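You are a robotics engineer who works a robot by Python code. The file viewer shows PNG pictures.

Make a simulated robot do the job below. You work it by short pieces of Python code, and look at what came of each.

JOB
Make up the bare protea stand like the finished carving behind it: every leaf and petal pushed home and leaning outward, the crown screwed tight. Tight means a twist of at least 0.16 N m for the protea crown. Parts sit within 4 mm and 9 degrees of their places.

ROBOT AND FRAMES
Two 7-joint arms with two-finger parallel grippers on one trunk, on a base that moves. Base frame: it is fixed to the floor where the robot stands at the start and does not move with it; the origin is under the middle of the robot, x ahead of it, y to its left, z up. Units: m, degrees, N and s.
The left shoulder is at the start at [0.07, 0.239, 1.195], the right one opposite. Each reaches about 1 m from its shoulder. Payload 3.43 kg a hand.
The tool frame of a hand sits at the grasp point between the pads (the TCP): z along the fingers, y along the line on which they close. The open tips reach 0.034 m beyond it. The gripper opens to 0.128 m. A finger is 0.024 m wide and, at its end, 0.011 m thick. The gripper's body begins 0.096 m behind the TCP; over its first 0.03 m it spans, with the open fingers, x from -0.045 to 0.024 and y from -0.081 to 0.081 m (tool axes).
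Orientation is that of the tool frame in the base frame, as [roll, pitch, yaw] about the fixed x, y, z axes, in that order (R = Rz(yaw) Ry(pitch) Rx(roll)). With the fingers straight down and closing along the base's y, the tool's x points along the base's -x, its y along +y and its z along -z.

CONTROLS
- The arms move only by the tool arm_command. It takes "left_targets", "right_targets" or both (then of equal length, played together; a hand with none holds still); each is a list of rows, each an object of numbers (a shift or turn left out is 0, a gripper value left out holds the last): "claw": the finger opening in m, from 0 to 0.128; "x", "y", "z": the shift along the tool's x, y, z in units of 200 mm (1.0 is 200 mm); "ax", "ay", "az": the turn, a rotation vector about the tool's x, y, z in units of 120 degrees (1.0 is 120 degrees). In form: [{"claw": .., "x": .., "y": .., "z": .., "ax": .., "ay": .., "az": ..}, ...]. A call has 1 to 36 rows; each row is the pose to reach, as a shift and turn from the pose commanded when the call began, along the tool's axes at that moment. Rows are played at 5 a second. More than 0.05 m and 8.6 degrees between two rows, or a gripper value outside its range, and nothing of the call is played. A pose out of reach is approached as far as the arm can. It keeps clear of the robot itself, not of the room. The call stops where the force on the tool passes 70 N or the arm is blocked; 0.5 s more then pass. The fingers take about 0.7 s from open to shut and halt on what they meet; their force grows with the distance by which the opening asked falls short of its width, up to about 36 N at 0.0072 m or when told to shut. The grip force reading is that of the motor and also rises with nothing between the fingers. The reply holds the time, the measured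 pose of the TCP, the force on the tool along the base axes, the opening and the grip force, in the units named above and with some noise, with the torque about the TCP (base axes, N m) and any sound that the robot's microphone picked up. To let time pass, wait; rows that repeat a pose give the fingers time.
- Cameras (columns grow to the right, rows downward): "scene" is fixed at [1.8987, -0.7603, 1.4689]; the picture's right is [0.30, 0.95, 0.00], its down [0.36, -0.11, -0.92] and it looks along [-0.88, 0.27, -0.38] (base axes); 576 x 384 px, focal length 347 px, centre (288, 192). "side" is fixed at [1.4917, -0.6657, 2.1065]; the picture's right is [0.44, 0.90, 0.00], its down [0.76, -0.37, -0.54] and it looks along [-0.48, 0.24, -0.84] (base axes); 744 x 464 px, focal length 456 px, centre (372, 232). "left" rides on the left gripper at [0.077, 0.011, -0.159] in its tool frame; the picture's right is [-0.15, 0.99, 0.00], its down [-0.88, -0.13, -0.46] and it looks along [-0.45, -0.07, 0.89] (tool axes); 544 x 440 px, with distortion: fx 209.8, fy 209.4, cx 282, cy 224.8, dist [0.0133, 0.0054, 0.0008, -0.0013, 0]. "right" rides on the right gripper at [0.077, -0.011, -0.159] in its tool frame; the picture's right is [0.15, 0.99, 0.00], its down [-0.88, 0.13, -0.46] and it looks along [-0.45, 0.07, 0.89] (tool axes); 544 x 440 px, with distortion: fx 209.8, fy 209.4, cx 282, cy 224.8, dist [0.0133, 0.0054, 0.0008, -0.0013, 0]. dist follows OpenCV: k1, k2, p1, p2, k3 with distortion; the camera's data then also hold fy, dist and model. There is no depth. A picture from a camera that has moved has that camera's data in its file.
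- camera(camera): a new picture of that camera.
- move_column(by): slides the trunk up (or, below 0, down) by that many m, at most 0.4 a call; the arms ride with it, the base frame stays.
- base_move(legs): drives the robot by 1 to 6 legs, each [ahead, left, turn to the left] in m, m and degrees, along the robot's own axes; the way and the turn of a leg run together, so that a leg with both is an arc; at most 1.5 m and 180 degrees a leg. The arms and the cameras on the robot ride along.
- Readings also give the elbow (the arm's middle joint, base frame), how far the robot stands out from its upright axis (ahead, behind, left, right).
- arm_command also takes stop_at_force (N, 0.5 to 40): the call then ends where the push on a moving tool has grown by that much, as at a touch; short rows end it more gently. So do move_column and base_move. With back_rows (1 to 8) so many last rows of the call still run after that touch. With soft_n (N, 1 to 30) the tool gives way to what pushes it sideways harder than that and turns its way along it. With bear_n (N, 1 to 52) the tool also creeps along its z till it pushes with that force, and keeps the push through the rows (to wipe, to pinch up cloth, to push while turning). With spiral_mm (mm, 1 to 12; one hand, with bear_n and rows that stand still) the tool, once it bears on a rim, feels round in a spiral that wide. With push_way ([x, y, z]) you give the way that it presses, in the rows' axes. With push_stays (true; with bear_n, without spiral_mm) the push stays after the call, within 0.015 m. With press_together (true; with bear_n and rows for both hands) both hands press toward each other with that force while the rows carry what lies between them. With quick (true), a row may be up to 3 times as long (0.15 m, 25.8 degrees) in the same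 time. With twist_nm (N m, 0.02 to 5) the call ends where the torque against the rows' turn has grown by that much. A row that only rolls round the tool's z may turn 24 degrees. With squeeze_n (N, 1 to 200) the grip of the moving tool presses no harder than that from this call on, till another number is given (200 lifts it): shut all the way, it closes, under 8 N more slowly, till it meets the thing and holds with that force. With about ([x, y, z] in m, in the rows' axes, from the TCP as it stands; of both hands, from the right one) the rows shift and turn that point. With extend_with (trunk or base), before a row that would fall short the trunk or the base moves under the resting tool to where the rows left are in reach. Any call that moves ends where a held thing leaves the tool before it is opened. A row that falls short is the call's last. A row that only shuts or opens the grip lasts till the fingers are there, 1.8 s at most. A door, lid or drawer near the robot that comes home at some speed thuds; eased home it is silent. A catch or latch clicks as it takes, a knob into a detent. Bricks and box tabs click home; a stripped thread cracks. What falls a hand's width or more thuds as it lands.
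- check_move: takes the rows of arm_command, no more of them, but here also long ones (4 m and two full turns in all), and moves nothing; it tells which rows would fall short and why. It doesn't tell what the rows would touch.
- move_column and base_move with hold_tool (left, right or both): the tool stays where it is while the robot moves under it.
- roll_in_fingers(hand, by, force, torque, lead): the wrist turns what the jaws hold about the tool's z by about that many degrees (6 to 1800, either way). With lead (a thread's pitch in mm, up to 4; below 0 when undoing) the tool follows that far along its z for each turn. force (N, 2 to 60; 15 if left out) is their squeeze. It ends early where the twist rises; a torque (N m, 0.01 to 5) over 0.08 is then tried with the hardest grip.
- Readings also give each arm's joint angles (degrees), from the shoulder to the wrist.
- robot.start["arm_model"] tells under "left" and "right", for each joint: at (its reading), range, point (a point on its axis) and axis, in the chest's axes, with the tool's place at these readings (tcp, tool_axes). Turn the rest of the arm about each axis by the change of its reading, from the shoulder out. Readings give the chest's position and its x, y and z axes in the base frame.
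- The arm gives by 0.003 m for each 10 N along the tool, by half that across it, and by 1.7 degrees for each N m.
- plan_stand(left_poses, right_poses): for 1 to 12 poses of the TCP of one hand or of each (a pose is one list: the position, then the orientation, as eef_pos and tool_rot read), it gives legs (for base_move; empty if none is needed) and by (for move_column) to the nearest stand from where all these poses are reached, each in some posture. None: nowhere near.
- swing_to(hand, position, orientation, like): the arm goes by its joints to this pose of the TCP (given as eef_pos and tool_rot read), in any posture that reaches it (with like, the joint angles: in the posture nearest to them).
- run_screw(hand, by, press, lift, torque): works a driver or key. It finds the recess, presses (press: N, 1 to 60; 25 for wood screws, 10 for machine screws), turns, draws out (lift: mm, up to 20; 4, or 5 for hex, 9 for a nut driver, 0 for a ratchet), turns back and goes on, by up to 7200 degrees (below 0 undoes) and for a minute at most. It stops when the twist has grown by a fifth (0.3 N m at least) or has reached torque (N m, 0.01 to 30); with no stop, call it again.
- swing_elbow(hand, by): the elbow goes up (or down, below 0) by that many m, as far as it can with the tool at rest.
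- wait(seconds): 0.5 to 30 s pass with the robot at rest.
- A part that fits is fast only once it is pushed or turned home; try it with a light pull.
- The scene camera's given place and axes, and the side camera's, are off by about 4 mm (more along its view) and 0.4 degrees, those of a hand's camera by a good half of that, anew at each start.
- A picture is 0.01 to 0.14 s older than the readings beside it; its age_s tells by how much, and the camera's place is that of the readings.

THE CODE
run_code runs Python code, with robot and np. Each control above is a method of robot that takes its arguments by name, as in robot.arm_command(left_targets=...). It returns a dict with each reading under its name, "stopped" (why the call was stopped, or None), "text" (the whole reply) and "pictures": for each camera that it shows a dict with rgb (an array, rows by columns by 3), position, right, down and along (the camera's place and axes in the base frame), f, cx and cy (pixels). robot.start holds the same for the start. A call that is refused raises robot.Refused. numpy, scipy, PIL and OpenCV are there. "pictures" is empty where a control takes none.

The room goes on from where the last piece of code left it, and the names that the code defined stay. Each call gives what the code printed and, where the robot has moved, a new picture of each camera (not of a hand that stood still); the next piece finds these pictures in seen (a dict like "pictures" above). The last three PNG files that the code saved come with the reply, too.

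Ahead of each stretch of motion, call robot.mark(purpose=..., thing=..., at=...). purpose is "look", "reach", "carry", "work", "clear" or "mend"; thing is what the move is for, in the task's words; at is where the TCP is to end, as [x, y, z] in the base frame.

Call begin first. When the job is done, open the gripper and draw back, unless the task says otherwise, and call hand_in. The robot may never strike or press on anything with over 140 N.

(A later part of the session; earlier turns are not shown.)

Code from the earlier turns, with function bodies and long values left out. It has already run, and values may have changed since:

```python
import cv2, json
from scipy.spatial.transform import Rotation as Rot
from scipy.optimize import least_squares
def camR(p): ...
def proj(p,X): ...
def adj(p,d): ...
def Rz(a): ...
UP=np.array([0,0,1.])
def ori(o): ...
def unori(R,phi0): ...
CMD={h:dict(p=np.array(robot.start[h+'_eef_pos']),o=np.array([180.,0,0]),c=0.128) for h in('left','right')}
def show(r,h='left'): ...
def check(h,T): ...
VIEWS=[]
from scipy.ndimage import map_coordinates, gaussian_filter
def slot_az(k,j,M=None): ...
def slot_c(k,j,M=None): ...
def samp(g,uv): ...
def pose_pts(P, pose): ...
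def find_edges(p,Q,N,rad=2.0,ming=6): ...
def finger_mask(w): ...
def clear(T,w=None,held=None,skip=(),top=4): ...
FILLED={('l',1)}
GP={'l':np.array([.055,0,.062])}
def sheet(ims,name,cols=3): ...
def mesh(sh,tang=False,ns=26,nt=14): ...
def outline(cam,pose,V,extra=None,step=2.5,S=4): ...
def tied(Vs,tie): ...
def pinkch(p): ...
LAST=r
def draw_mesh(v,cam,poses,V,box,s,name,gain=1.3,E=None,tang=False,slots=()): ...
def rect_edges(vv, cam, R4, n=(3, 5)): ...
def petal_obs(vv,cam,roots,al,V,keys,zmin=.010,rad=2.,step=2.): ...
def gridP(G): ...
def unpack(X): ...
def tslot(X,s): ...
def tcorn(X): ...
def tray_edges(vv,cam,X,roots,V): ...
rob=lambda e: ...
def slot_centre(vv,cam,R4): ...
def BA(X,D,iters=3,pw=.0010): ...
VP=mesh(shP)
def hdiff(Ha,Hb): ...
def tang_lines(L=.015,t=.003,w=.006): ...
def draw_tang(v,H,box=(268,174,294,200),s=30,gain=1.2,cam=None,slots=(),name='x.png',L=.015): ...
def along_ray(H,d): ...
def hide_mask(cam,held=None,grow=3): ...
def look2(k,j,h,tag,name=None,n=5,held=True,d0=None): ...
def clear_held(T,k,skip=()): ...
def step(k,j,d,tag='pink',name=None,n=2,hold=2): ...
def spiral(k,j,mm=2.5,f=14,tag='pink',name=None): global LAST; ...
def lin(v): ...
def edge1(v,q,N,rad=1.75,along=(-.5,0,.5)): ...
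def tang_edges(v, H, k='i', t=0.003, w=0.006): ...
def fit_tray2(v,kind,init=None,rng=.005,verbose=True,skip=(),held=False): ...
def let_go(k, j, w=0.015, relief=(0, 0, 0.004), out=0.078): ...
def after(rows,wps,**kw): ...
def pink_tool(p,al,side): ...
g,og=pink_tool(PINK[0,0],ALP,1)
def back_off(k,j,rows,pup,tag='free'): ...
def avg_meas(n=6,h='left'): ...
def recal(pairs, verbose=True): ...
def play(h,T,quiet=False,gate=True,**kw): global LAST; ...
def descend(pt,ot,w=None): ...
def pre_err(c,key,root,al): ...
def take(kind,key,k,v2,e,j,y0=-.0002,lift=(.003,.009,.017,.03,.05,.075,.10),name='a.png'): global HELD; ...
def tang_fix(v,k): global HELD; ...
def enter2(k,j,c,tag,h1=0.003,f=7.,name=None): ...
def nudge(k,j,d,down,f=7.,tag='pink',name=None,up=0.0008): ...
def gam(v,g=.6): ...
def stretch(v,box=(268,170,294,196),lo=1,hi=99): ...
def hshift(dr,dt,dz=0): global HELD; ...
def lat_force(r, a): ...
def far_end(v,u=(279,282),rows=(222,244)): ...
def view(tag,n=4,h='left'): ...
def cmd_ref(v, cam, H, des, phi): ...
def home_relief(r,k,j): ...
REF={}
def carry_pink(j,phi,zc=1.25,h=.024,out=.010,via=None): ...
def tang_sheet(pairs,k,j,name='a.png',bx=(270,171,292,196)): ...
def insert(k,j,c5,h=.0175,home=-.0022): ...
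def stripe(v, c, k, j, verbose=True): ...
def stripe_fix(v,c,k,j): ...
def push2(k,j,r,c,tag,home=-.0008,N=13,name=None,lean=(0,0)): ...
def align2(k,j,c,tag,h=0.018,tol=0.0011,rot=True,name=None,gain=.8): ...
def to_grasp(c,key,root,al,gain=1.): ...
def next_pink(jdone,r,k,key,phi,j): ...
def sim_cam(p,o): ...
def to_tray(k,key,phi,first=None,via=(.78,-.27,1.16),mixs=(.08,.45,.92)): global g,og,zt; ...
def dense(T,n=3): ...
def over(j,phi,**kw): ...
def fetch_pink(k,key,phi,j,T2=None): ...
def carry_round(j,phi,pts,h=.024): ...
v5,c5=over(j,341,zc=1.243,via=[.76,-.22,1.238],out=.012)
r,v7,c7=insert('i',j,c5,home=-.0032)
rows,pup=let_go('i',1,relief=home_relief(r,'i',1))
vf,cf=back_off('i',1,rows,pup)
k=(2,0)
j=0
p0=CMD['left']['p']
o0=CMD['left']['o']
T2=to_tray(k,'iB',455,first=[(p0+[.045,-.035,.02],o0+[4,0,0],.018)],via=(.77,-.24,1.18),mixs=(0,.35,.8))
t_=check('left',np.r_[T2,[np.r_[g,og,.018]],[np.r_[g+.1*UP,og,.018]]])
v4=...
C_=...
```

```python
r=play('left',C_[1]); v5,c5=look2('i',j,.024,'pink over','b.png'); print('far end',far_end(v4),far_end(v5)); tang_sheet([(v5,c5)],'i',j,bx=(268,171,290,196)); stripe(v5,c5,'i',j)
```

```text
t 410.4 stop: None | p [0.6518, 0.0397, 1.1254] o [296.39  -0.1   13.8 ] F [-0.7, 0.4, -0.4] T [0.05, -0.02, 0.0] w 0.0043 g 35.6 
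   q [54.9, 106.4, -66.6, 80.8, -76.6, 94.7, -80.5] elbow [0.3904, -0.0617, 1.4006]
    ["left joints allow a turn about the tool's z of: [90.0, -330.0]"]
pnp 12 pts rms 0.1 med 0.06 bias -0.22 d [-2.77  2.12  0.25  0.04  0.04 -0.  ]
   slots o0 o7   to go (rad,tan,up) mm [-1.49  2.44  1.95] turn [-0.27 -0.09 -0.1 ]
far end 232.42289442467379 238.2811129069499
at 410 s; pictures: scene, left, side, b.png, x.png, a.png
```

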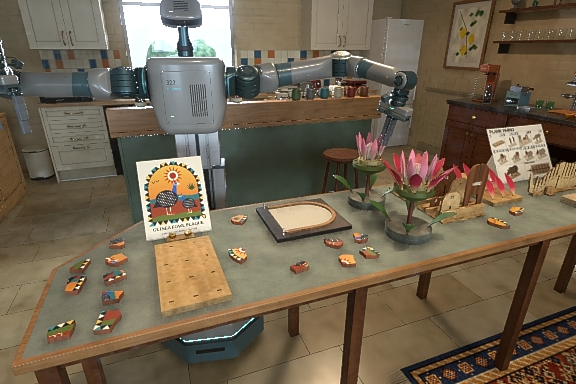

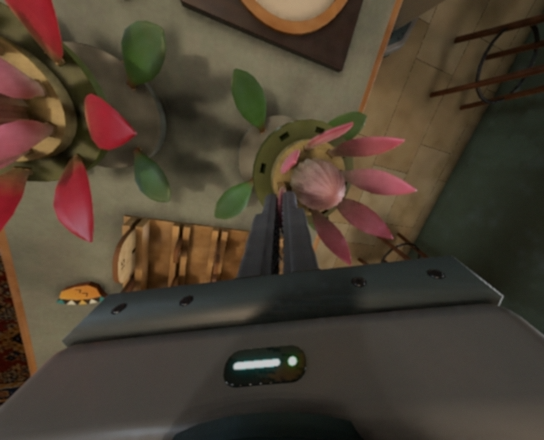

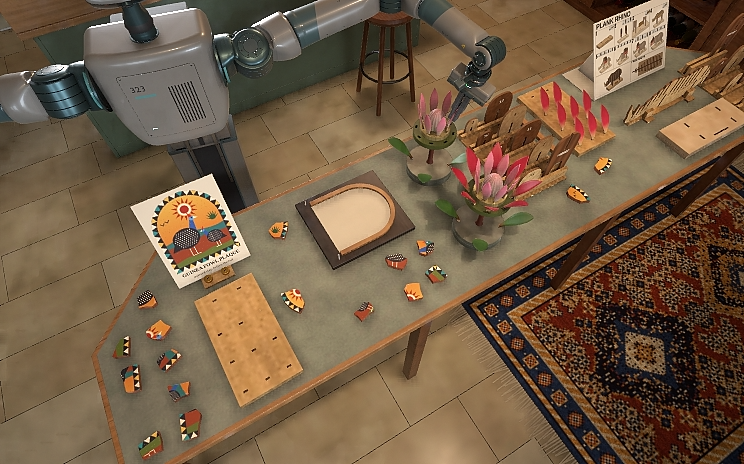

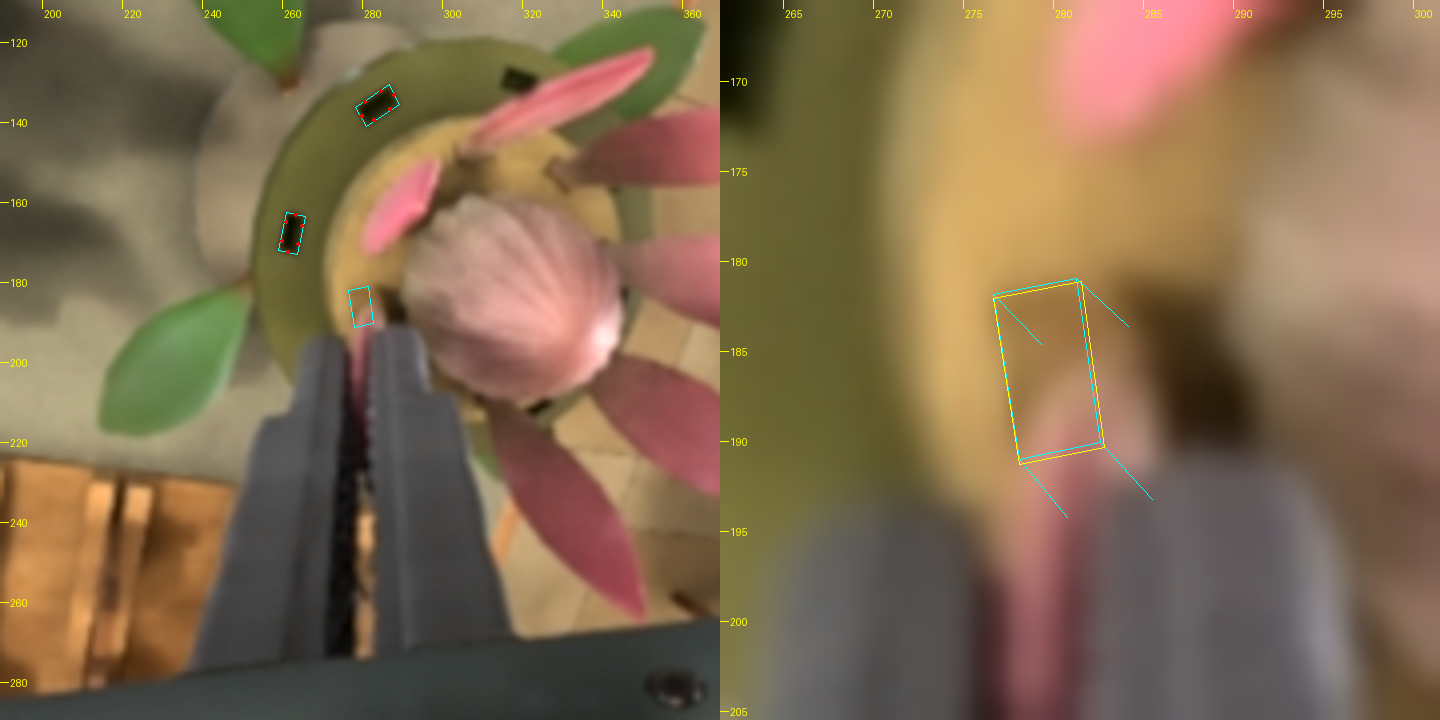

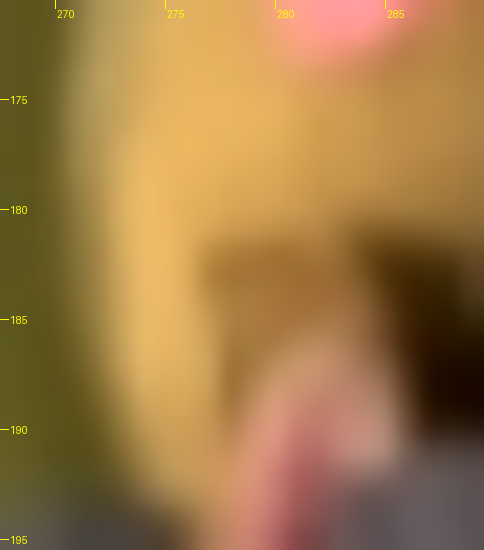

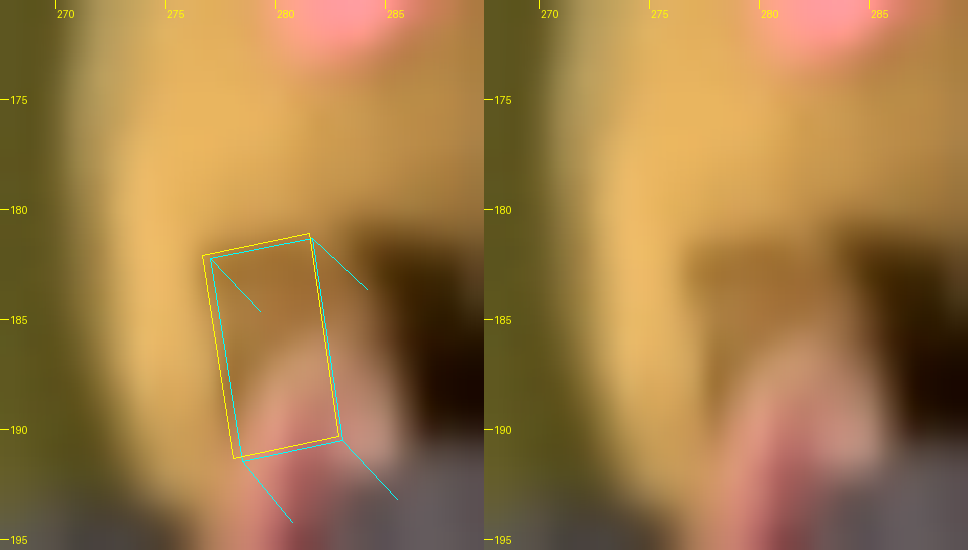

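```python
hshift(.15,-.1); r,v7,c7=insert('i',j,c5,home=-.0034); show(r)
```

```text
pnp 12 pts rms 0.13 med 0.09 bias -0.29 d [-1.5   0.87  0.61  0.02  0.04 -0.01]
   slots o0 o7   to go (rad,tan,up) mm [-0.05 -0.85 -0.61] turn [-0.22 -0.17 -0.06]
enter:  F(rad,tan,up) [-0.1 -1.4  1.7] T [-0.08  0.06  0.03]
pnp 12 pts rms 0.11 med 0.05 bias -0.24 d [-1.68  1.94  0.64  0.03  0.04 -0.01]
   slots o0 o7   to go (rad,tan,up) mm [-0.03 -0.42 -4.3 ] turn [-0.04 -0.28 -0.14]
push:  w 0.0043 F(rad,tan,up) [ 0.   0.5 11. ] T [ 0.04  0.11 -0.02]
pnp 12 pts rms 0.08 med 0.05 bias -0.24 d [-2.7   2.38  0.18  0.04  0.04 -0.  ]
   slots o0 o7   to go (rad,tan,up) mm [-0.08 -0.18  2.64] turn [-0.42 -0.3  -0.08]
far end 237.8210953346856 232.51793893129772
t 415.1 stop: None | p [0.6494, 0.0423, 1.0992] o [296.52   0.2   13.8 ] F [-0.2, 0.5, 11.0] T [-0.01, 0.12, -0.02] w 0.0043 g 36.2 
   q [54.0, 105.9, -70.0, 80.5, -76.0, 90.7, -81.1] elbow [0.3975, -0.0618, 1.3958]
    ["left joints allow a turn about the tool's z of: [90.0, -330.0]"]
at 415 s; pictures: scene, left, side, x.png, a.png
```

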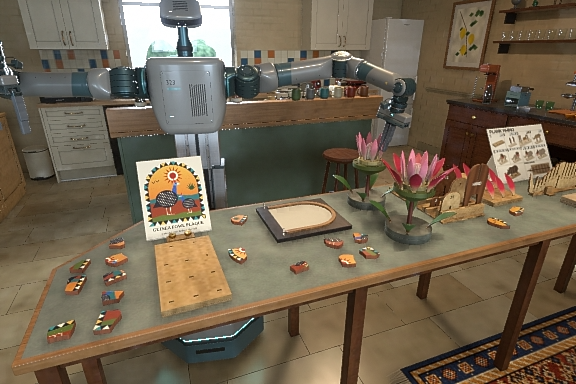

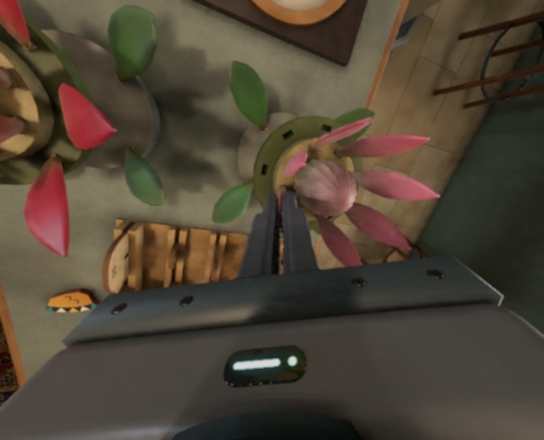

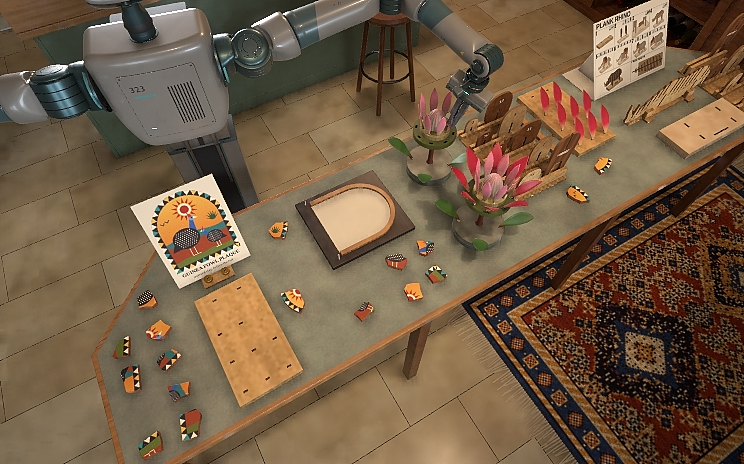

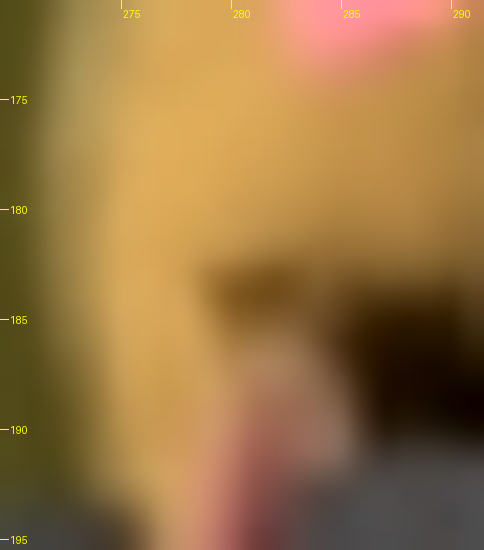

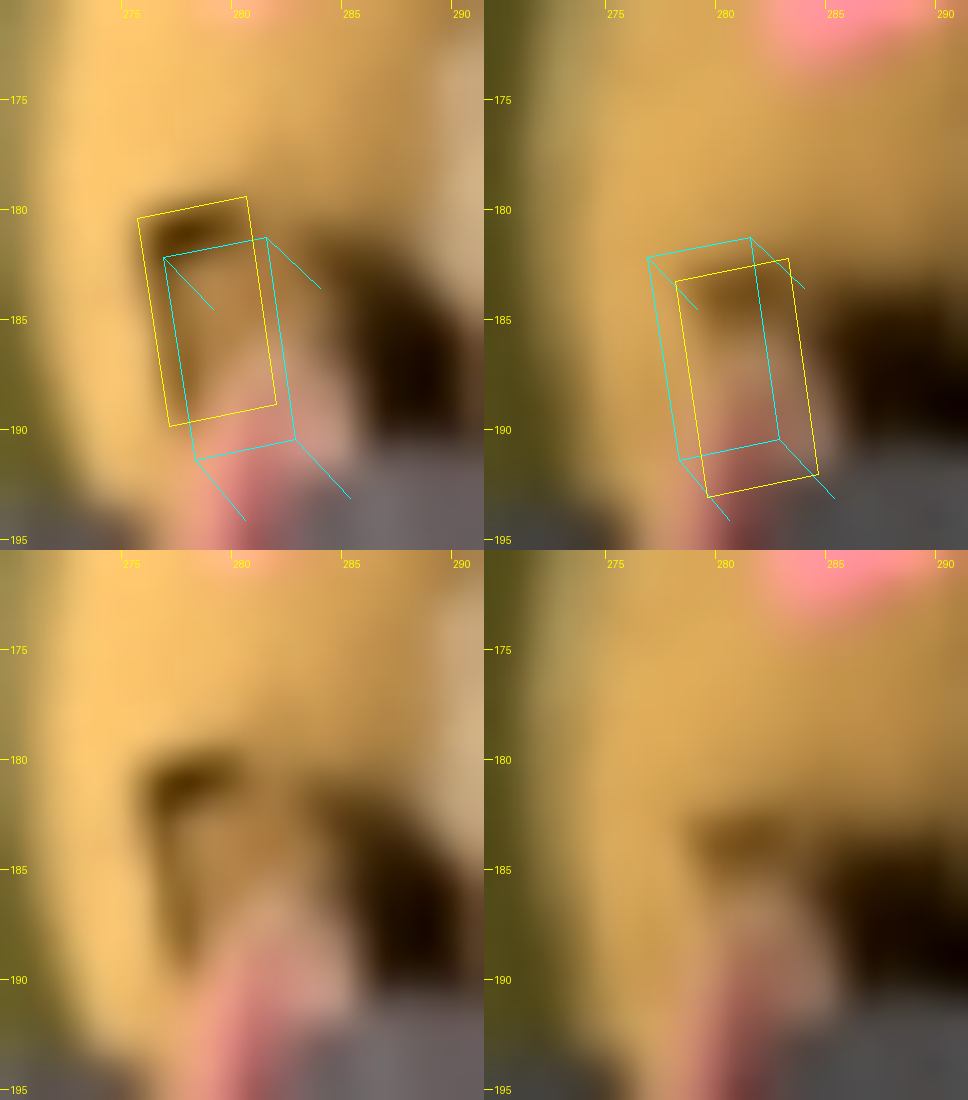

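```python
r,v7,c7=step('i',j,[0,0,-.0027],hold=0)
rows,pup=let_go('i',0,relief=home_relief(r,'i',0)); vf,cf=back_off('i',0,rows,pup); REF['stand']=vf; show(LAST)
draw_mesh(vf,cf,[(slot_c(kk,jj)-.0012*UP,Rz(slot_az(kk,jj))) for kk,jj in FILLED if kk=='i'],VP,(230,100,430,280),5,'c.png',gain=1.4)
print(LAST['text'])
```

```text
step: None [0. 0. 0.] F(rad,tan,up) [ 0.4  1.3 16.4] T [ 0.12  0.22 -0.06]
pnp 12 pts rms 0.07 med 0.03 bias -0.22 d [-1.59  2.73  0.47  0.04  0.03  0.  ]
   slots o0 o7   to go (rad,tan,up) mm [-0.12 -0.13  2.86] turn [-0.46 -0.35 -0.11]
F(rad,tan,up) [-0.8  0.5  0.9] T [0.03 0.01 0.02]
pnp 12 pts rms 0.11 med 0.06 bias -0.27 d [-2.    2.2   0.05  0.05  0.05 -0.01]
   slots o0 o1 o7 
t 417.6 stop: None | p [0.6647, 0.0502, 1.1745] o [296.49  -0.1   13.6 ] F [-0.9, 0.1, 0.9] T [0.02, 0.02, 0.02] w 0.0146 g 0.1 
   q [53.3, 104.9, -55.8, 75.9, -79.0, 104.0, -81.7] elbow [0.4027, -0.063, 1.3959]
    ["left joints allow a turn about the tool's z of: [90.0, -330.0]"]
time: 417.6
left_eef_pos: [0.6647, 0.0502, 1.1745]
left_tool_rot: [166.4, -0.1, -63.5]
left_force: [-0.9, 0.1, 0.9]
left_wrist_torque: [0.02, 0.02, 0.02]
left_grip_width: 0.0146
left_grasp_force: 0.1
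left_joint angles: [53.3, 104.9, -55.8, 75.9, -79.0, 104.0, -81.7]
left_elbow: [0.4027, -0.063, 1.3959]
right_eef_pos: [0.5525, -1.3, 1.2427]
right_tool_rot: [-180.0, -0.1, 142.5]
right_force: [-0.9, -0.4, 0.5]
right_wrist_torque: [0.02, 0.03, 0.0]
right_grip_width: 0.1282
right_grasp_force: 0.0
right_joint angles: [106.9, 97.1, -78.3, 123.4, -75.1, 114.6, -120.9]
right_elbow: [0.258, -1.3854, 1.333]
left joints allow a turn about the tool's z of: [90.0, -330.0]
trunk travel left (down, up): [-0.813, 0.127]
robot x, y, heading: [0.2978, -0.7153, -7.8]
stands out: [0.385, 0.299, 0.895, 0.739]
chest position: [0.3012, -0.7146, 1.3314]
chest axes: [[0.9909, -0.1348, -0.0014], [0.1348, 0.9909, -0.0006], [0.0015, 0.0004, 1.0]]
at 418 s; pictures: scene, left, side, c.png
```

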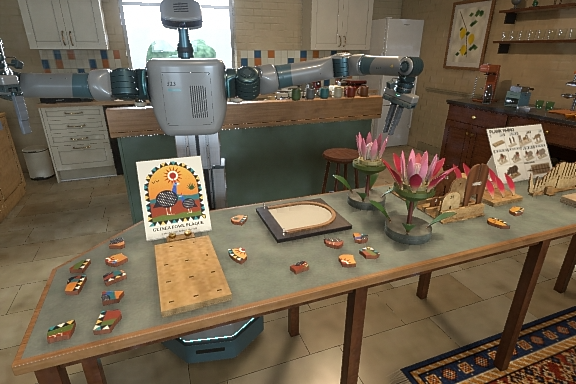

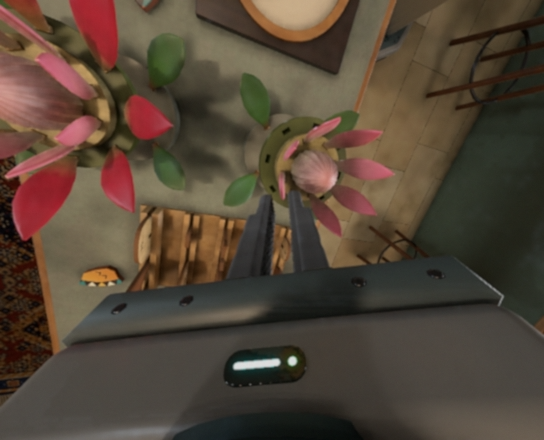

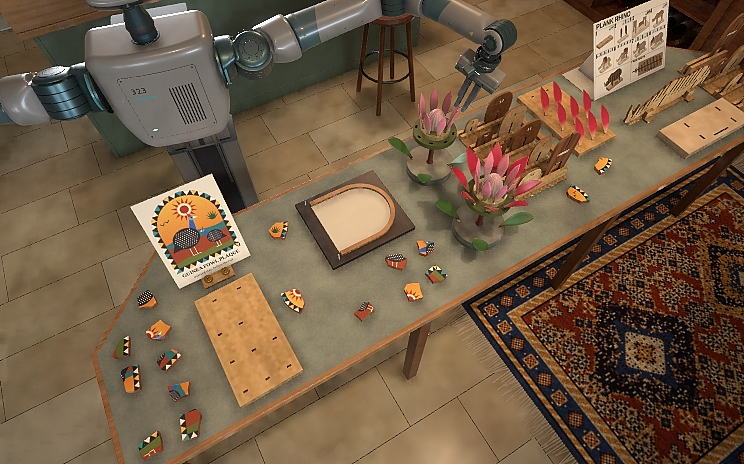

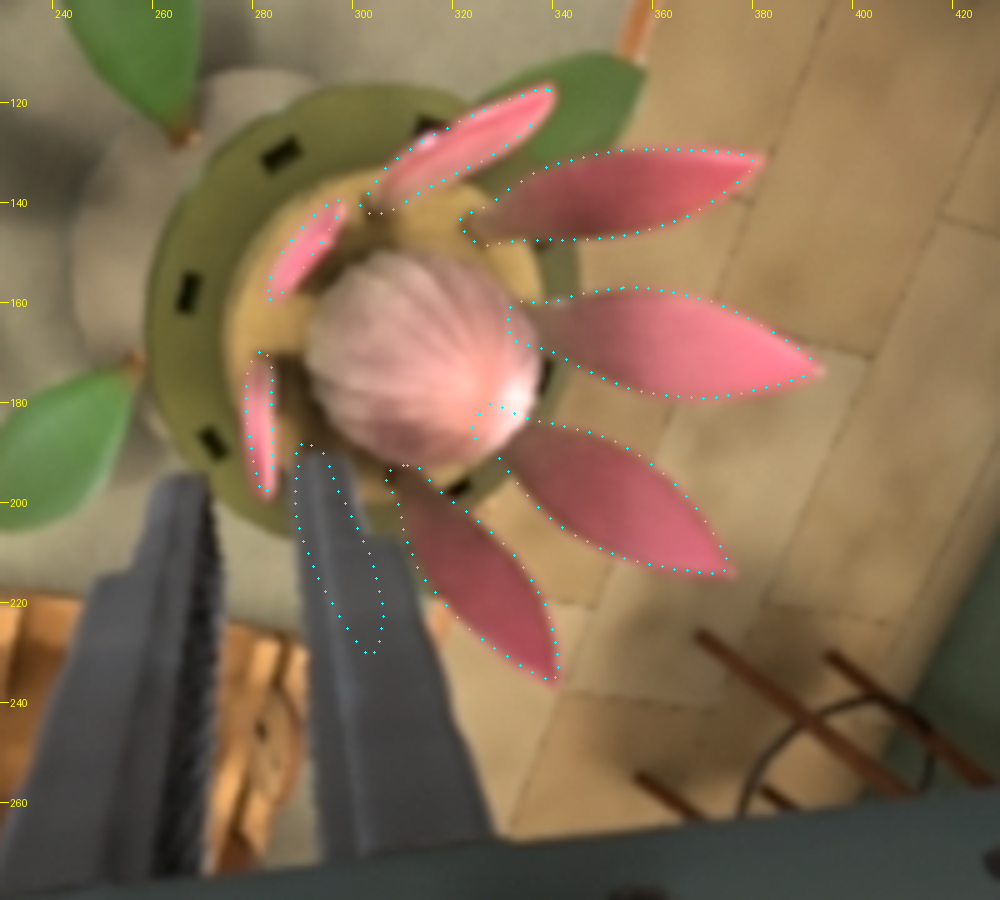

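```python
RED0={(0,0):(0.576,0.559),(0,1):(0.572,0.625),(1,0):(0.670,0.566),(1,1):(0.663,0.633),(1,2):(0.661,0.698),(2,0):(0.764,0.571),(2,1):(0.760,0.640),(2,2):(0.755,0.706)}
RED={k:np.r_[p,.823] for k,p in RED0.items()}; ALR=183.6
shR=np.r_[22,52,.116,.0031,.0004,.001,.0064,.008,.0138,.0175,.0156,.0094,.002]; VR=mesh(shR)
sheet([draw_mesh(VIEWS[i],VIEWS[i],[(p,Rz(ALR)) for p in RED.values()],VR,(0,0,544,300),1.4,'x.png') for i in (0,1,2,4,16,17)],'a.png',2)
for i in (0,1,2,4,16,17): print(i,VIEWS[i]['position'],VIEWS[i]['along'])
```

```text
0 [0.4396 0.4374 1.2438] [-0.1875  0.1866 -0.9644]
1 [0.4152 0.5698 1.1389] [-0.2115  0.0515 -0.976 ]
2 [0.4392 0.5707 1.066 ] [-0.2121  0.0511 -0.9759]
4 [0.4379 0.5687 1.0959] [-0.21    0.0555 -0.9761]
16 [0.4167 0.646  1.1252] [-0.2043  0.052  -0.9775]
17 [0.4336 0.6447 1.0645] [-0.2131  0.0647 -0.9749]
at 418 s; pictures: x.png, a.png
```

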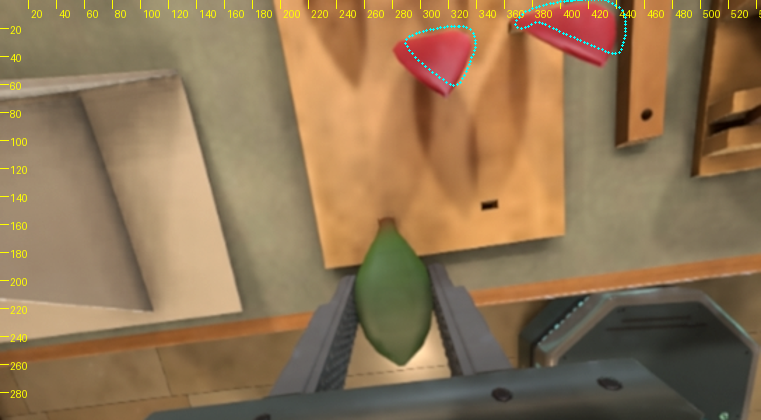

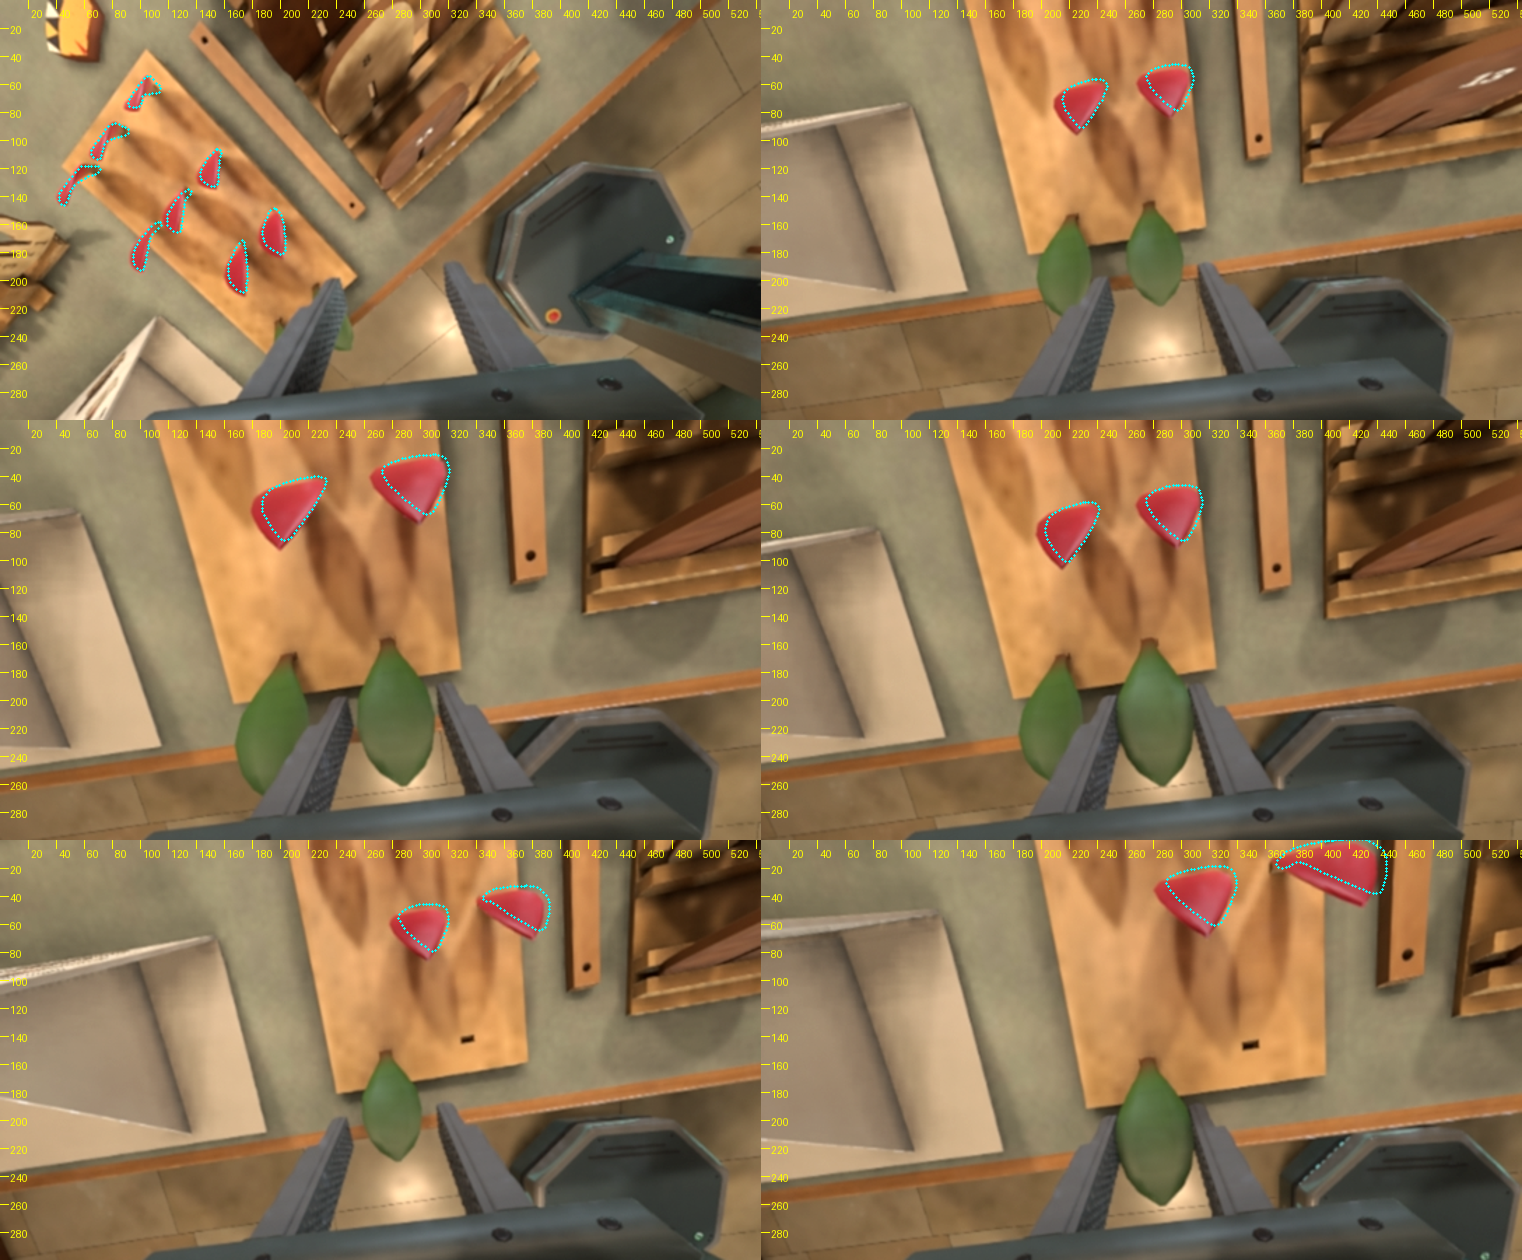

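```python
def redch(v):
    if 'red' not in v:
        a=v['rgb'].astype(float); v['red']=gaussian_filter((a[...,0]+a[...,2]*.6-1.7*a[...,1])/(a.sum(2)+30),.5)
    return v['red']
def find_red(v,Q,N,rad=2.):
    g=redch(v); ds=np.arange(-rad-1,rad+1.01,.25); pr=samp(g,Q[:,None]+ds[None,:,None]*N[:,None]); gr=pr[:,:-6]-pr[:,6:]; dd=ds[3:-3]; out=np.full(len(Q),np.nan)
    for m in range(len(Q)):
        i=np.argmax(gr[m])
        if 0<i<len(dd)-1 and gr[m,i]>.03: w=np.clip(gr[m]-.6*gr[m,i],0,None)*(np.abs(dd-dd[i])<2); out[m]=w@dd/w.sum()
    return out
def petal_obs(vv,cam,roots,al,V,keys,zmin=.010,rad=2.,step=2.,edge=None):
    fm=finger_mask(vv['w']); L_=[]; masks={}; edge=edge or find_edges
    for k in keys:
        pose=(roots[k],Rz(al)); W=pose_pts(V.reshape(-1,3),pose)
        if ((W-cam['position'])@camR(cam)[2]).min()<.03 or proj(cam,W)[:,1].max()<0: continue
        tie=outline(cam,pose,V,step=step)
        if tie is None: continue
        L=tied([V],tie); Q=proj(cam,pose_pts(L,pose)); ok=(samp(fm.astype(float),Q)<.3)&(L[:,2]>zmin)&(Q[:,0]>3)&(Q[:,0]<540)&(Q[:,1]>3)&(Q[:,1]<430)
        m=np.zeros((440,544),np.uint8); cv2.fillPoly(m,[Q.round().astype(np.int32)],1); masks[k]=cv2.dilate(m,np.ones((5,5),np.uint8)); L_.append((k,tie,Q,ok))
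    out=[]
    for k,tie,Q,ok in L_:
        for k2,m in masks.items():
            if k2!=k: ok=ok&(samp(m.astype(float),Q)<.3)
        e=edge(vv,Q,tie[2],rad); ok=ok&~np.isnan(e)
        if ok.sum(): out.append((k,(tie[0][ok],tie[1][ok]),Q[ok]+e[ok,None]*tie[2][ok],tie[2][ok]))
    return out
def BA2(X,D,views,keysets,slotsets,useedge,sched,sh0,pw=.0010):
    for rad,edge,full in sched:
        G,sh,ls,te,b=unpack(X); V=mesh(sh); roots=gridP(G); OB=[]
        for n,vv in enumerate(views):
            cam=adj(vv,D[n]); so=[(s,slot_centre(vv,cam,tslot(X,s))) for s in slotsets[n]] if full else []
            OB.append((petal_obs(vv,cam,roots,G[3],V,keysets[n],zmin=.012,rad=rad,edge=edge),[o_ for o_ in so if o_[1] is not None],tray_edges(vv,cam,X,{k:roots[k] for k in keysets[n]},V) if full and useedge[n] else []))
        Xs=X.copy()
        def res(x,split=False):
            X=x[:30]; G,sh,ls,te,b=unpack(X); V=mesh(sh); roots=gridP(G); R=Rz(G[3]); out=[[np.zeros(0)],[np.zeros(0)],[np.zeros(0)],[]]; C4=tcorn(X)
            for n,vv in enumerate(views):
                d=x[30+6*n:36+6*n]; cam=adj(vv,d)
                for k,tie,E,N in OB[n][0]: out[0].append(rob((((proj(cam,roots[k]+tied([V],tie)@R.T)-E)*N).sum(1)+b[0])/(.2*rad))*.5)
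                for s,(uv,_) in OB[n][1]: out[1].append(rob((proj(cam,tslot(X,s).mean(0))[0]-uv)/.15))
                so=OB[n][2]
                if so: out[2].append(rob((((proj(cam,np.array([o_[0] for o_ in so])@C4)-[o_[1] for o_ in so])*[o_[2] for o_ in so]).sum(1)+b[2])/.3)*.6)
                out[3].append(np.r_[d[:3]/pw,d[3:]/np.radians(.2)])
            out[3].append(np.r_[b/.1,(sh-sh0)/np.r_[8,8,.008,.0005,.0005,.001,[.003]*7],(X[19:27]-Xs[19:27])/.02,(X[2]-.823)/.002])
            out=[np.concatenate(o_) for o_ in out]
            return out if split else np.concatenate(out)
        sc_=np.r_[[1e-3]*3,.3,1e-3,1e-3,1,1,[1e-3]*11,[1e-3]*8,[.2]*3,np.tile([1e-3]*3+[3e-3]*3,len(views))]
        o_=least_squares(res,np.r_[X,np.ravel(D)],x_scale=sc_,max_nfev=8); X=o_.x[:30]; D=o_.x[30:].reshape(-1,6)
        print([(len(e),float(np.sqrt(np.mean(e*e)).round(2))) for e in res(o_.x,True) if len(e)])
    return X,D
RV=[VIEWS[i] for i in (0,1,2,4,16,17)]
XR=np.r_[.575,.560,.823,183.7,.0945,.068,shR,.11,-.026,.11,-.106,-.22,.14,-.16,.029,-.1,0,0]
XR,DR=BA2(XR,np.zeros((6,6)),RV,[list(RED)]*6,[[]]*6,[0]*6,[(9,find_red,0),(6,find_red,0),(3,find_red,0),(2,None,0)],shR)
for a_ in unpack(XR)[:2]: print(a_)
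print((DR*[1e3,1e3,1e3,57.3,57.3,57.3]).round(2))
RED=gridP(XR[:6]); ALR=XR[3]; VR=mesh(XR[6:19])
sheet([draw_mesh(RV[n],adj(RV[n],DR[n]),[(p,Rz(ALR)) for p in RED.values()],VR,bx_,s_,'x.png') for n,bx_,s_ in ((0,(20,30,260,230),3.2),(2,(160,0,340,150),4.2),(5,(270,0,450,150),4.2),(1,(180,0,340,130),4.7))],'a.png',2)
```

```text
[(807, 0.19), (61, 0.28)]
[(862, 0.2), (61, 0.31)]
[(872, 0.33), (61, 0.42)]
[(839, 0.48), (61, 0.46)]
[  0.574    0.5632   0.8247 183.5758   0.095    0.066 ]
[25.4378 50.9163  0.1129  0.0031  0.0012  0.0016  0.006   0.0066  0.0176  0.0202  0.0178  0.0106  0.0016]
[[-0.18 -0.14  0.4  -0.04  0.11  0.03]
 [-0.37 -0.58 -0.21 -0.09 -0.17  0.04]
 [ 0.11  0.24 -0.24 -0.04  0.07  0.07]
 [-0.23  0.21 -0.74  0.07  0.04 -0.01]
 [ 0.08  0.08  0.13  0.03 -0.17 -0.07]
 [ 0.58  0.19  0.25  0.01  0.11 -0.02]]
at 418 s; pictures: x.png, a.png
```

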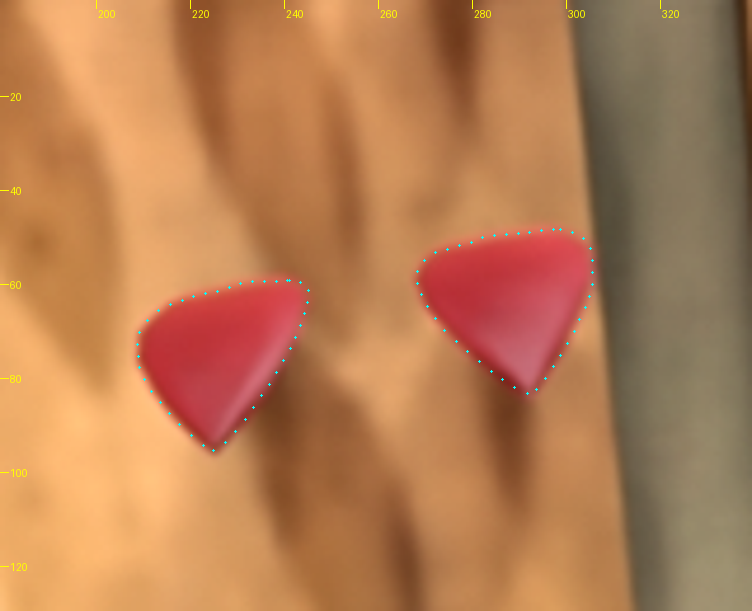

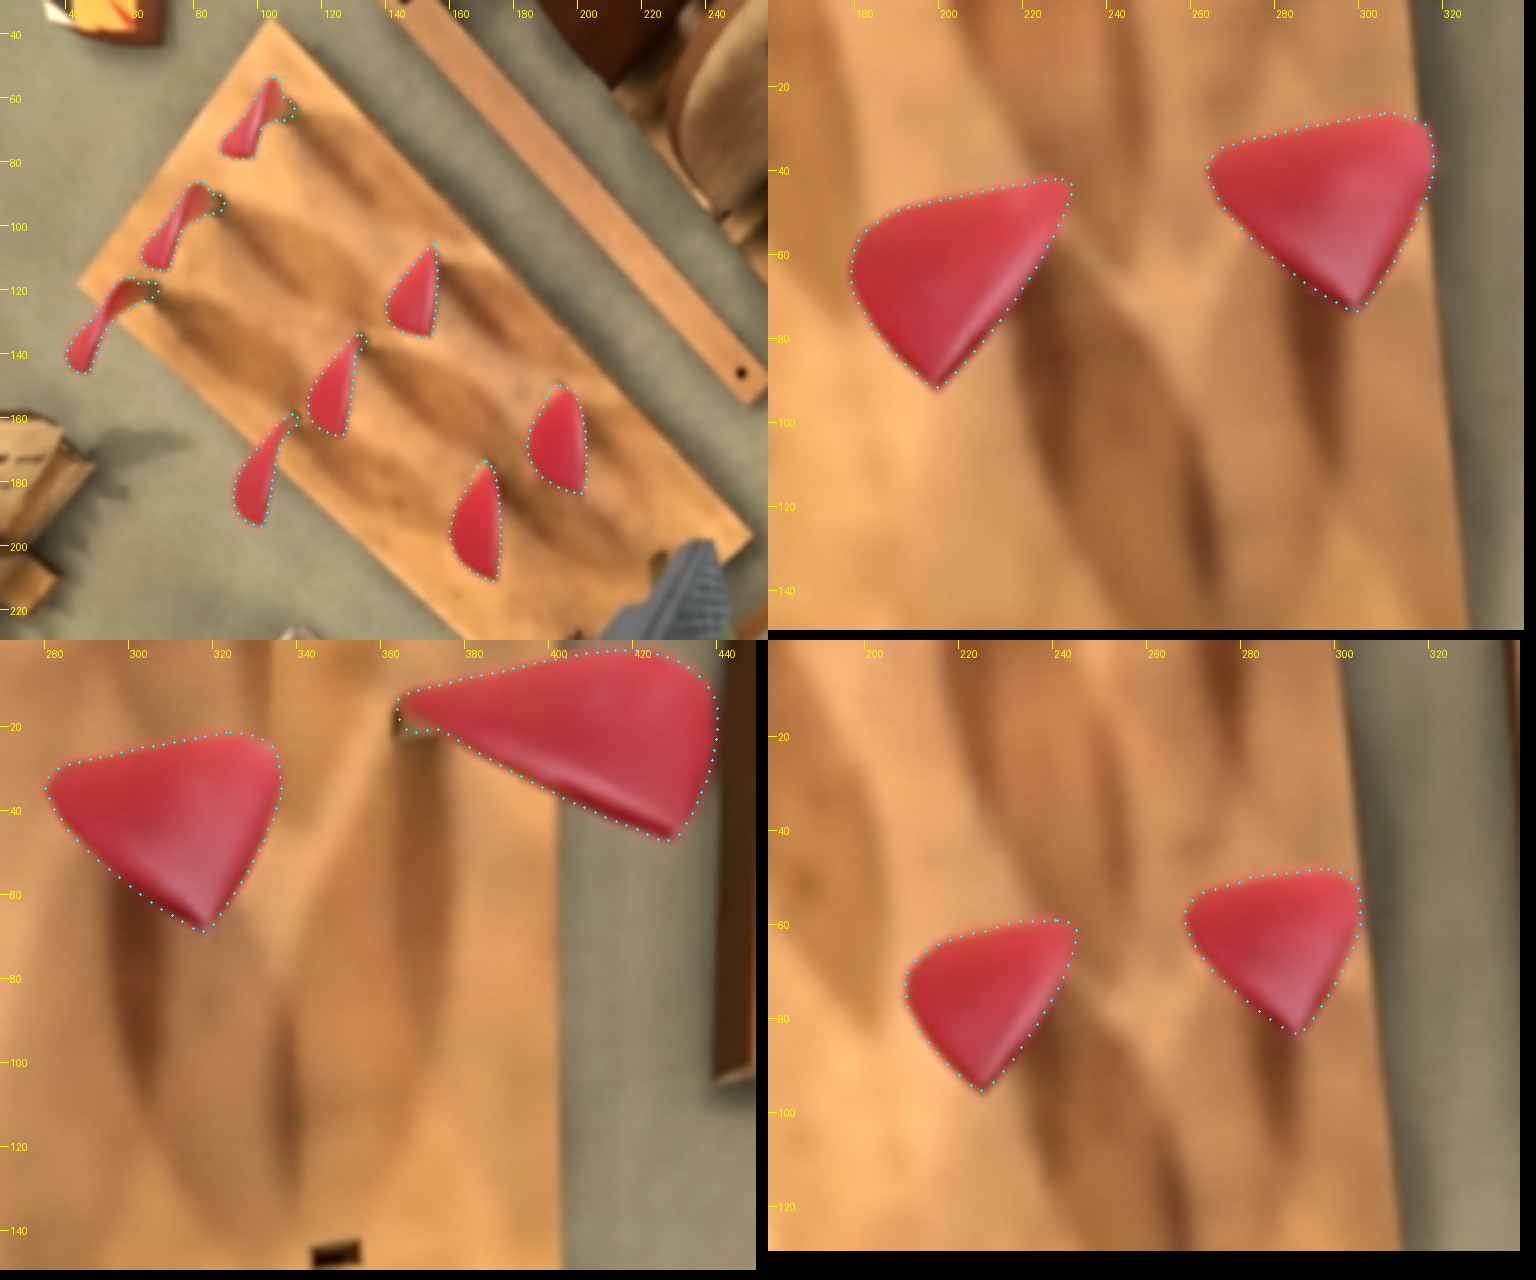

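```python
AM=robot.start['arm_model']['left']; QA=np.array(AM['at']); QR=np.array(AM['range'])
def fk(q,chest,Rc=np.eye(3)):
    R=np.eye(3); t=np.zeros(3); el=None
    for i in range(7):
        pt_=np.array(AM['point'][i]); ax=np.array(AM['axis'][i]); ax/=np.linalg.norm(ax)
        if i==3: el=R@pt_+t
        Ri=Rot.from_rotvec(ax*np.radians(q[i]-QA[i])).as_matrix(); t=R@(pt_-Ri@pt_)+t; R=R@Ri
    return chest+Rc@(R@np.array(AM['tcp'])+t),Rc@R@np.array(AM['tool_axes']).T,chest+Rc@el
p_,R_,e_=fk(LAST['left_joint angles'],np.array(LAST['chest position']),np.array(LAST['chest axes']).T); print(p_,e_,unori(R_,296))
p_,R_,e_=fk(LAST['left_joint angles'],np.array(LAST['chest position']),Rz(-7.8)); print(p_,e_,unori(R_,296))
def ik(p,o,chest,Rc,ez,q0):
    def res(q):
        a,R,e=fk(q,chest,Rc); return np.r_[(a-p)*100,Rot.from_matrix(R@ori(o).T).as_rotvec()*20,(e[2]-ez)*10]
    s=least_squares(res,q0); return s.x,np.abs(s.fun).max(),fk(s.x,chest,Rc)[2]
GP['o']=np.array([.0305,0,.066])
def red_tool(p,al,tilt=0): return p+Rz(al)@GP['o'],np.array([al+180,-tilt,0.])
for bx_,by_,hd in ((.08,.05,0),(.08,-.08,0),(.10,.15,0),(.08,0.,15)):
    ch=np.array([bx_,by_,1.335]); print(bx_,by_,hd)
    for ez in (1.25,):
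        for nm,(p,o) in [(f'o{jj}',red_tool(slot_c('o',jj),slot_az('o',jj))) for jj in range(8)]+[(str(kk),red_tool(RED[kk],ALR)) for kk in ((0,0),(2,2))]:
            q_,e1,el=ik(p,o,ch,Rz(hd),ez,np.array([90,30,-90,100,-90,90,0.])); q_[6]=(q_[6]+180)%360-180; print('  ',nm,q_.round(),el.round(2),'' if e1<.01 else round(e1,2))
```

```text
[0.6594 0.0507 1.1761] [ 0.3991 -0.0612  1.3962] [296.5014  -0.2294  13.418 ]
[0.6603 0.0504 1.1769] [ 0.3996 -0.0613  1.3966] [296.446   -0.2469  13.3316]
0.08 0.05 0
   o0 [  77.   10.  -76.   87. -103.  101. -102.] [0.56 0.33 1.25] 
   o1 [  77.   19.  -77.  100. -101.  100.  -54.] [0.55 0.4  1.25] 
   o2 [ 77.  24. -79. 114. -99. 100.   1.] [0.54 0.44 1.25] 
   o3 [ 77.  20. -81. 122. -98. 100.  59.] [0.55 0.41 1.25] 
   o4 [ 78.  10. -83. 119. -98. 100. 111.] [0.56 0.34 1.25] 
   o5 [  78.    2.  -82.  106. -100.  100.  150.] [0.57 0.28 1.25] 
   o6 [  77.   -1.  -80.   92. -102.  100. -176.] [0.56 0.25 1.25] 
   o7 [  77.    2.  -77.   84. -104.  101. -142.] [0.57 0.27 1.25] 
   (0, 0) [  49.   75.  -74.  104. -106.   70.   34.] [0.26 0.7  1.25] 
   (2, 2) [  74.   51. -102.   39.  -77.   67.  -10.] [0.43 0.6  1.25] 
0.08 -0.08 0
   o0 [  76.   26.  -75.   98. -101.  100. -107.] [0.54 0.32 1.25] 
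   o1 [  75.   35.  -74.  107. -100.  100.  -63.] [0.5  0.38 1.25] 
   o2 [ 74.  42. -74. 120. -98. 100. -10.] [0.47 0.42 1.25] 
   o3 [ 74.  39. -77. 131. -97. 100.  48.] [0.49 0.41 1.25] 
   o4 [ 76.  29. -80. 131. -97. 100. 104.] [0.53 0.34 1.25] 
   o5 [ 77.  20. -81. 121. -98. 100. 148.] [0.55 0.28 1.25] 
   o6 [  77.   17.  -79.  107. -100.  100. -178.] [0.56 0.25 1.25] 
   o7 [  77.   19.  -77.   98. -101.  100. -145.] [0.55 0.27 1.25] 
   (0, 0) [ 215.  102. -237.   87. -100.   69.   11.] [0.23 0.57 1.25] 
   (2, 2) [  70.   46. -104.   10.  -65.   64.  -34.] [0.45 0.44 1.22] 1.96
0.1 0.15 0
   o0 [  77.   -3.  -77.   78. -105.  101.  -99.] [0.58 0.34 1.25] 
   o1 [  77.    7.  -79.   93. -102.  100.  -47.] [0.59 0.41 1.25] 
   o2 [ 77.  11. -81. 108. -99. 100.   9.] [0.58 0.44 1.25] 
   o3 [ 78.   6. -83. 114. -99. 100.  65.] [0.59 0.4  1.25] 
   o4 [ 78.  -4. -84. 108. -99. 100. 114.] [0.58 0.33 1.25] 
   o5 [  77.  -11.  -83.   93. -102.  100.  151.] [0.57 0.28 1.25] 
   o6 [  77.  -14.  -79.   78. -105.  101. -177.] [0.56 0.25 1.25] 
   o7 [  77.  -11.  -76.   71. -108.  101. -142.] [0.57 0.27 1.25] 
   (0, 0) [  61.   70.  -90.  116. -112.   71.   54.] [0.32 0.78 1.25] 
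   (2, 2) [ 71.  57. -93.  67. -92.  69.  14.] [0.41 0.73 1.25] 
0.08 0.0 15
   o0 [  77.   -4.  -76.   76. -106.  101. -115.] [0.5  0.3  1.25] 
   o1 [  77.    6.  -78.   89. -103.  101.  -66.] [0.48 0.37 1.25] 
   o2 [  77.   13.  -80.  105. -100.  100.  -12.] [0.47 0.42 1.25] 
   o3 [ 78.  11. -82. 115. -99. 100.  46.] [0.47 0.41 1.25] 
   o4 [ 78.   2. -84. 113. -99. 100.  98.] [0.49 0.34 1.25] 
   o5 [  78.   -7.  -83.  101. -101.  100.  139.] [0.5  0.28 1.25] 
   o6 [  77.  -11.  -81.   85. -104.  101.  173.] [0.5  0.24 1.25] 
   o7 [  77.  -11.  -77.   74. -107.  101. -154.] [0.5  0.25 1.25] 
   (0, 0) [  72.   56.  -96.   89. -100.   69.   24.] [0.24 0.64 1.25] 
   (2, 2) [  75.   24. -107.   10.  -70.   66.  -26.] [0.42 0.49 1.22] 1.94
at 418 s; pictures: none, as the robot has not moved
```

```python
for bx_,by_,hd,cz in ((.10,.05,0,1.335),(.08,.10,0,1.335),(.10,.05,0,1.28),(.04,.10,0,1.28)):
    ch=np.array([bx_,by_,cz]); print(bx_,by_,hd,cz)
    for ez in (cz,cz+.08,cz+.16,cz+.24):
        out=[]
        for nm,(p,o) in [(f'o{jj}',red_tool(slot_c('o',jj),slot_az('o',jj))) for jj in (5,6,7)]:
            q_,e1,el=ik(p,o,ch,Rz(hd),ez,np.array([70,10,-70,100,-90,90,150.])); out.append(q_.round().astype(int))
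        print('  ez',round(ez,2),*out)
    p,o=red_tool(RED[2,2],ALR); print('   far',ik(p,o,ch,Rz(hd),cz-.12,np.array([70,40,-90,60,-90,80,0.]))[:2])
```

```text
0.1 0.05 0 1.335
  ez 1.33 [ 90   2 -95 109 -91  85 155] [ 90   0 -95  95 -90  85 189] [ 90   3 -95  88 -89  85 223]
  ez 1.42 [ 102    0 -107  109  -84   70  155] [ 102   -2 -109   95  -79   70  187] [ 102    1 -112   88  -76   69  221]
  ez 1.49 [ 114   -5 -119  109  -74   54  151] [ 115   -9 -124   95  -63   53  181] [ 115   -7 -130   88  -56   52  212]
  ez 1.57 [ 129  -17 -135  109  -49   33  135] [ 135  -31 -152   95    0   32  134] [ 130  -28 -159   88    0   37  173]
   far (array([ 61.2291,  54.8903, -71.0669,  47.5185, -98.6417,  75.6275,  -5.4143]), np.float64(6.177947042829146e-10))
0.08 0.1 0 1.335
  ez 1.33 [ 90  -4 -95  99 -90  85 151] [ 90  -7 -95  84 -89  85 184] [ 90  -4 -96  76 -88  85 219]
  ez 1.42 [ 102   -6 -108   99  -80   70  150] [ 102  -10 -111   84  -74   69  182] [ 102   -7 -114   76  -70   69  216]
  ez 1.49 [ 115  -12 -121   99  -66   53  144] [ 116  -17 -129   84  -51   52  172] [ 117  -17 -138   76  -40   51  202]
  ez 1.57 [ 134  -29 -142   99  -19   32  111] [ 132  -35 -153   84    0   39  136] [ 126  -31 -159   76    0   44  176]
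   far (array([ 62.7055,  53.0509, -73.8512,  52.494 , -99.2177,  75.683 ,   1.881 ]), np.float64(8.784132642499363e-13))
0.1 0.05 0 1.28
  ez 1.28 [ 89   2 -86 109 -89  94 155] [ 89   0 -86  95 -90  94 189] [ 89   3 -86  88 -91  94 223]
  ez 1.36 [101   2 -98 109 -82  80 154] [ 101    0 -100   95  -79   79  187] [ 101    3 -102   88  -78   79  221]
  ez 1.44 [ 113   -1 -110  109  -73   65  151] [ 114   -4 -114   95  -66   64  182] [ 114   -2 -119   88  -62   64  215]
  ez 1.52 [ 127   -8 -124  109  -57   47  141] [ 129  -14 -133   95  -41   46  166] [ 130  -16 -144   88  -26   45  192]
   far (array([  58.1261,   56.2888,  -55.0583,   53.5638, -108.1923,   86.0614,   -3.8059]), np.float64(6.418898745863544e-09))
0.04 0.1 0 1.28
  ez 1.28 [ 89  -3 -86  92 -90  94 144] [ 89  -8 -86  76 -92  94 177] [ 89  -6 -85  66 -92  94 211]
  ez 1.36 [ 101   -4 -100   92  -79   79  143] [ 102   -9 -103   76  -75   79  175] [ 102   -7 -107   66  -71   79  209]
  ez 1.44 [ 114   -8 -114   92  -65   64  138] [ 115  -14 -123   76  -52   63  167] [ 116  -15 -133   66  -41   62  197]
  ez 1.52 [ 130  -18 -133   92  -36   46  119] [ 132  -32 -154   76    0   49  134] [ 126  -29 -160   67    0   54  173]
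   far (array([  64.0665,   46.5644,  -57.2777,   43.5424, -111.5471,   86.3684,   -3.7948]), np.float64(5.382283507771035e-09))
at 418 s; pictures: none, as the robot has not moved
```

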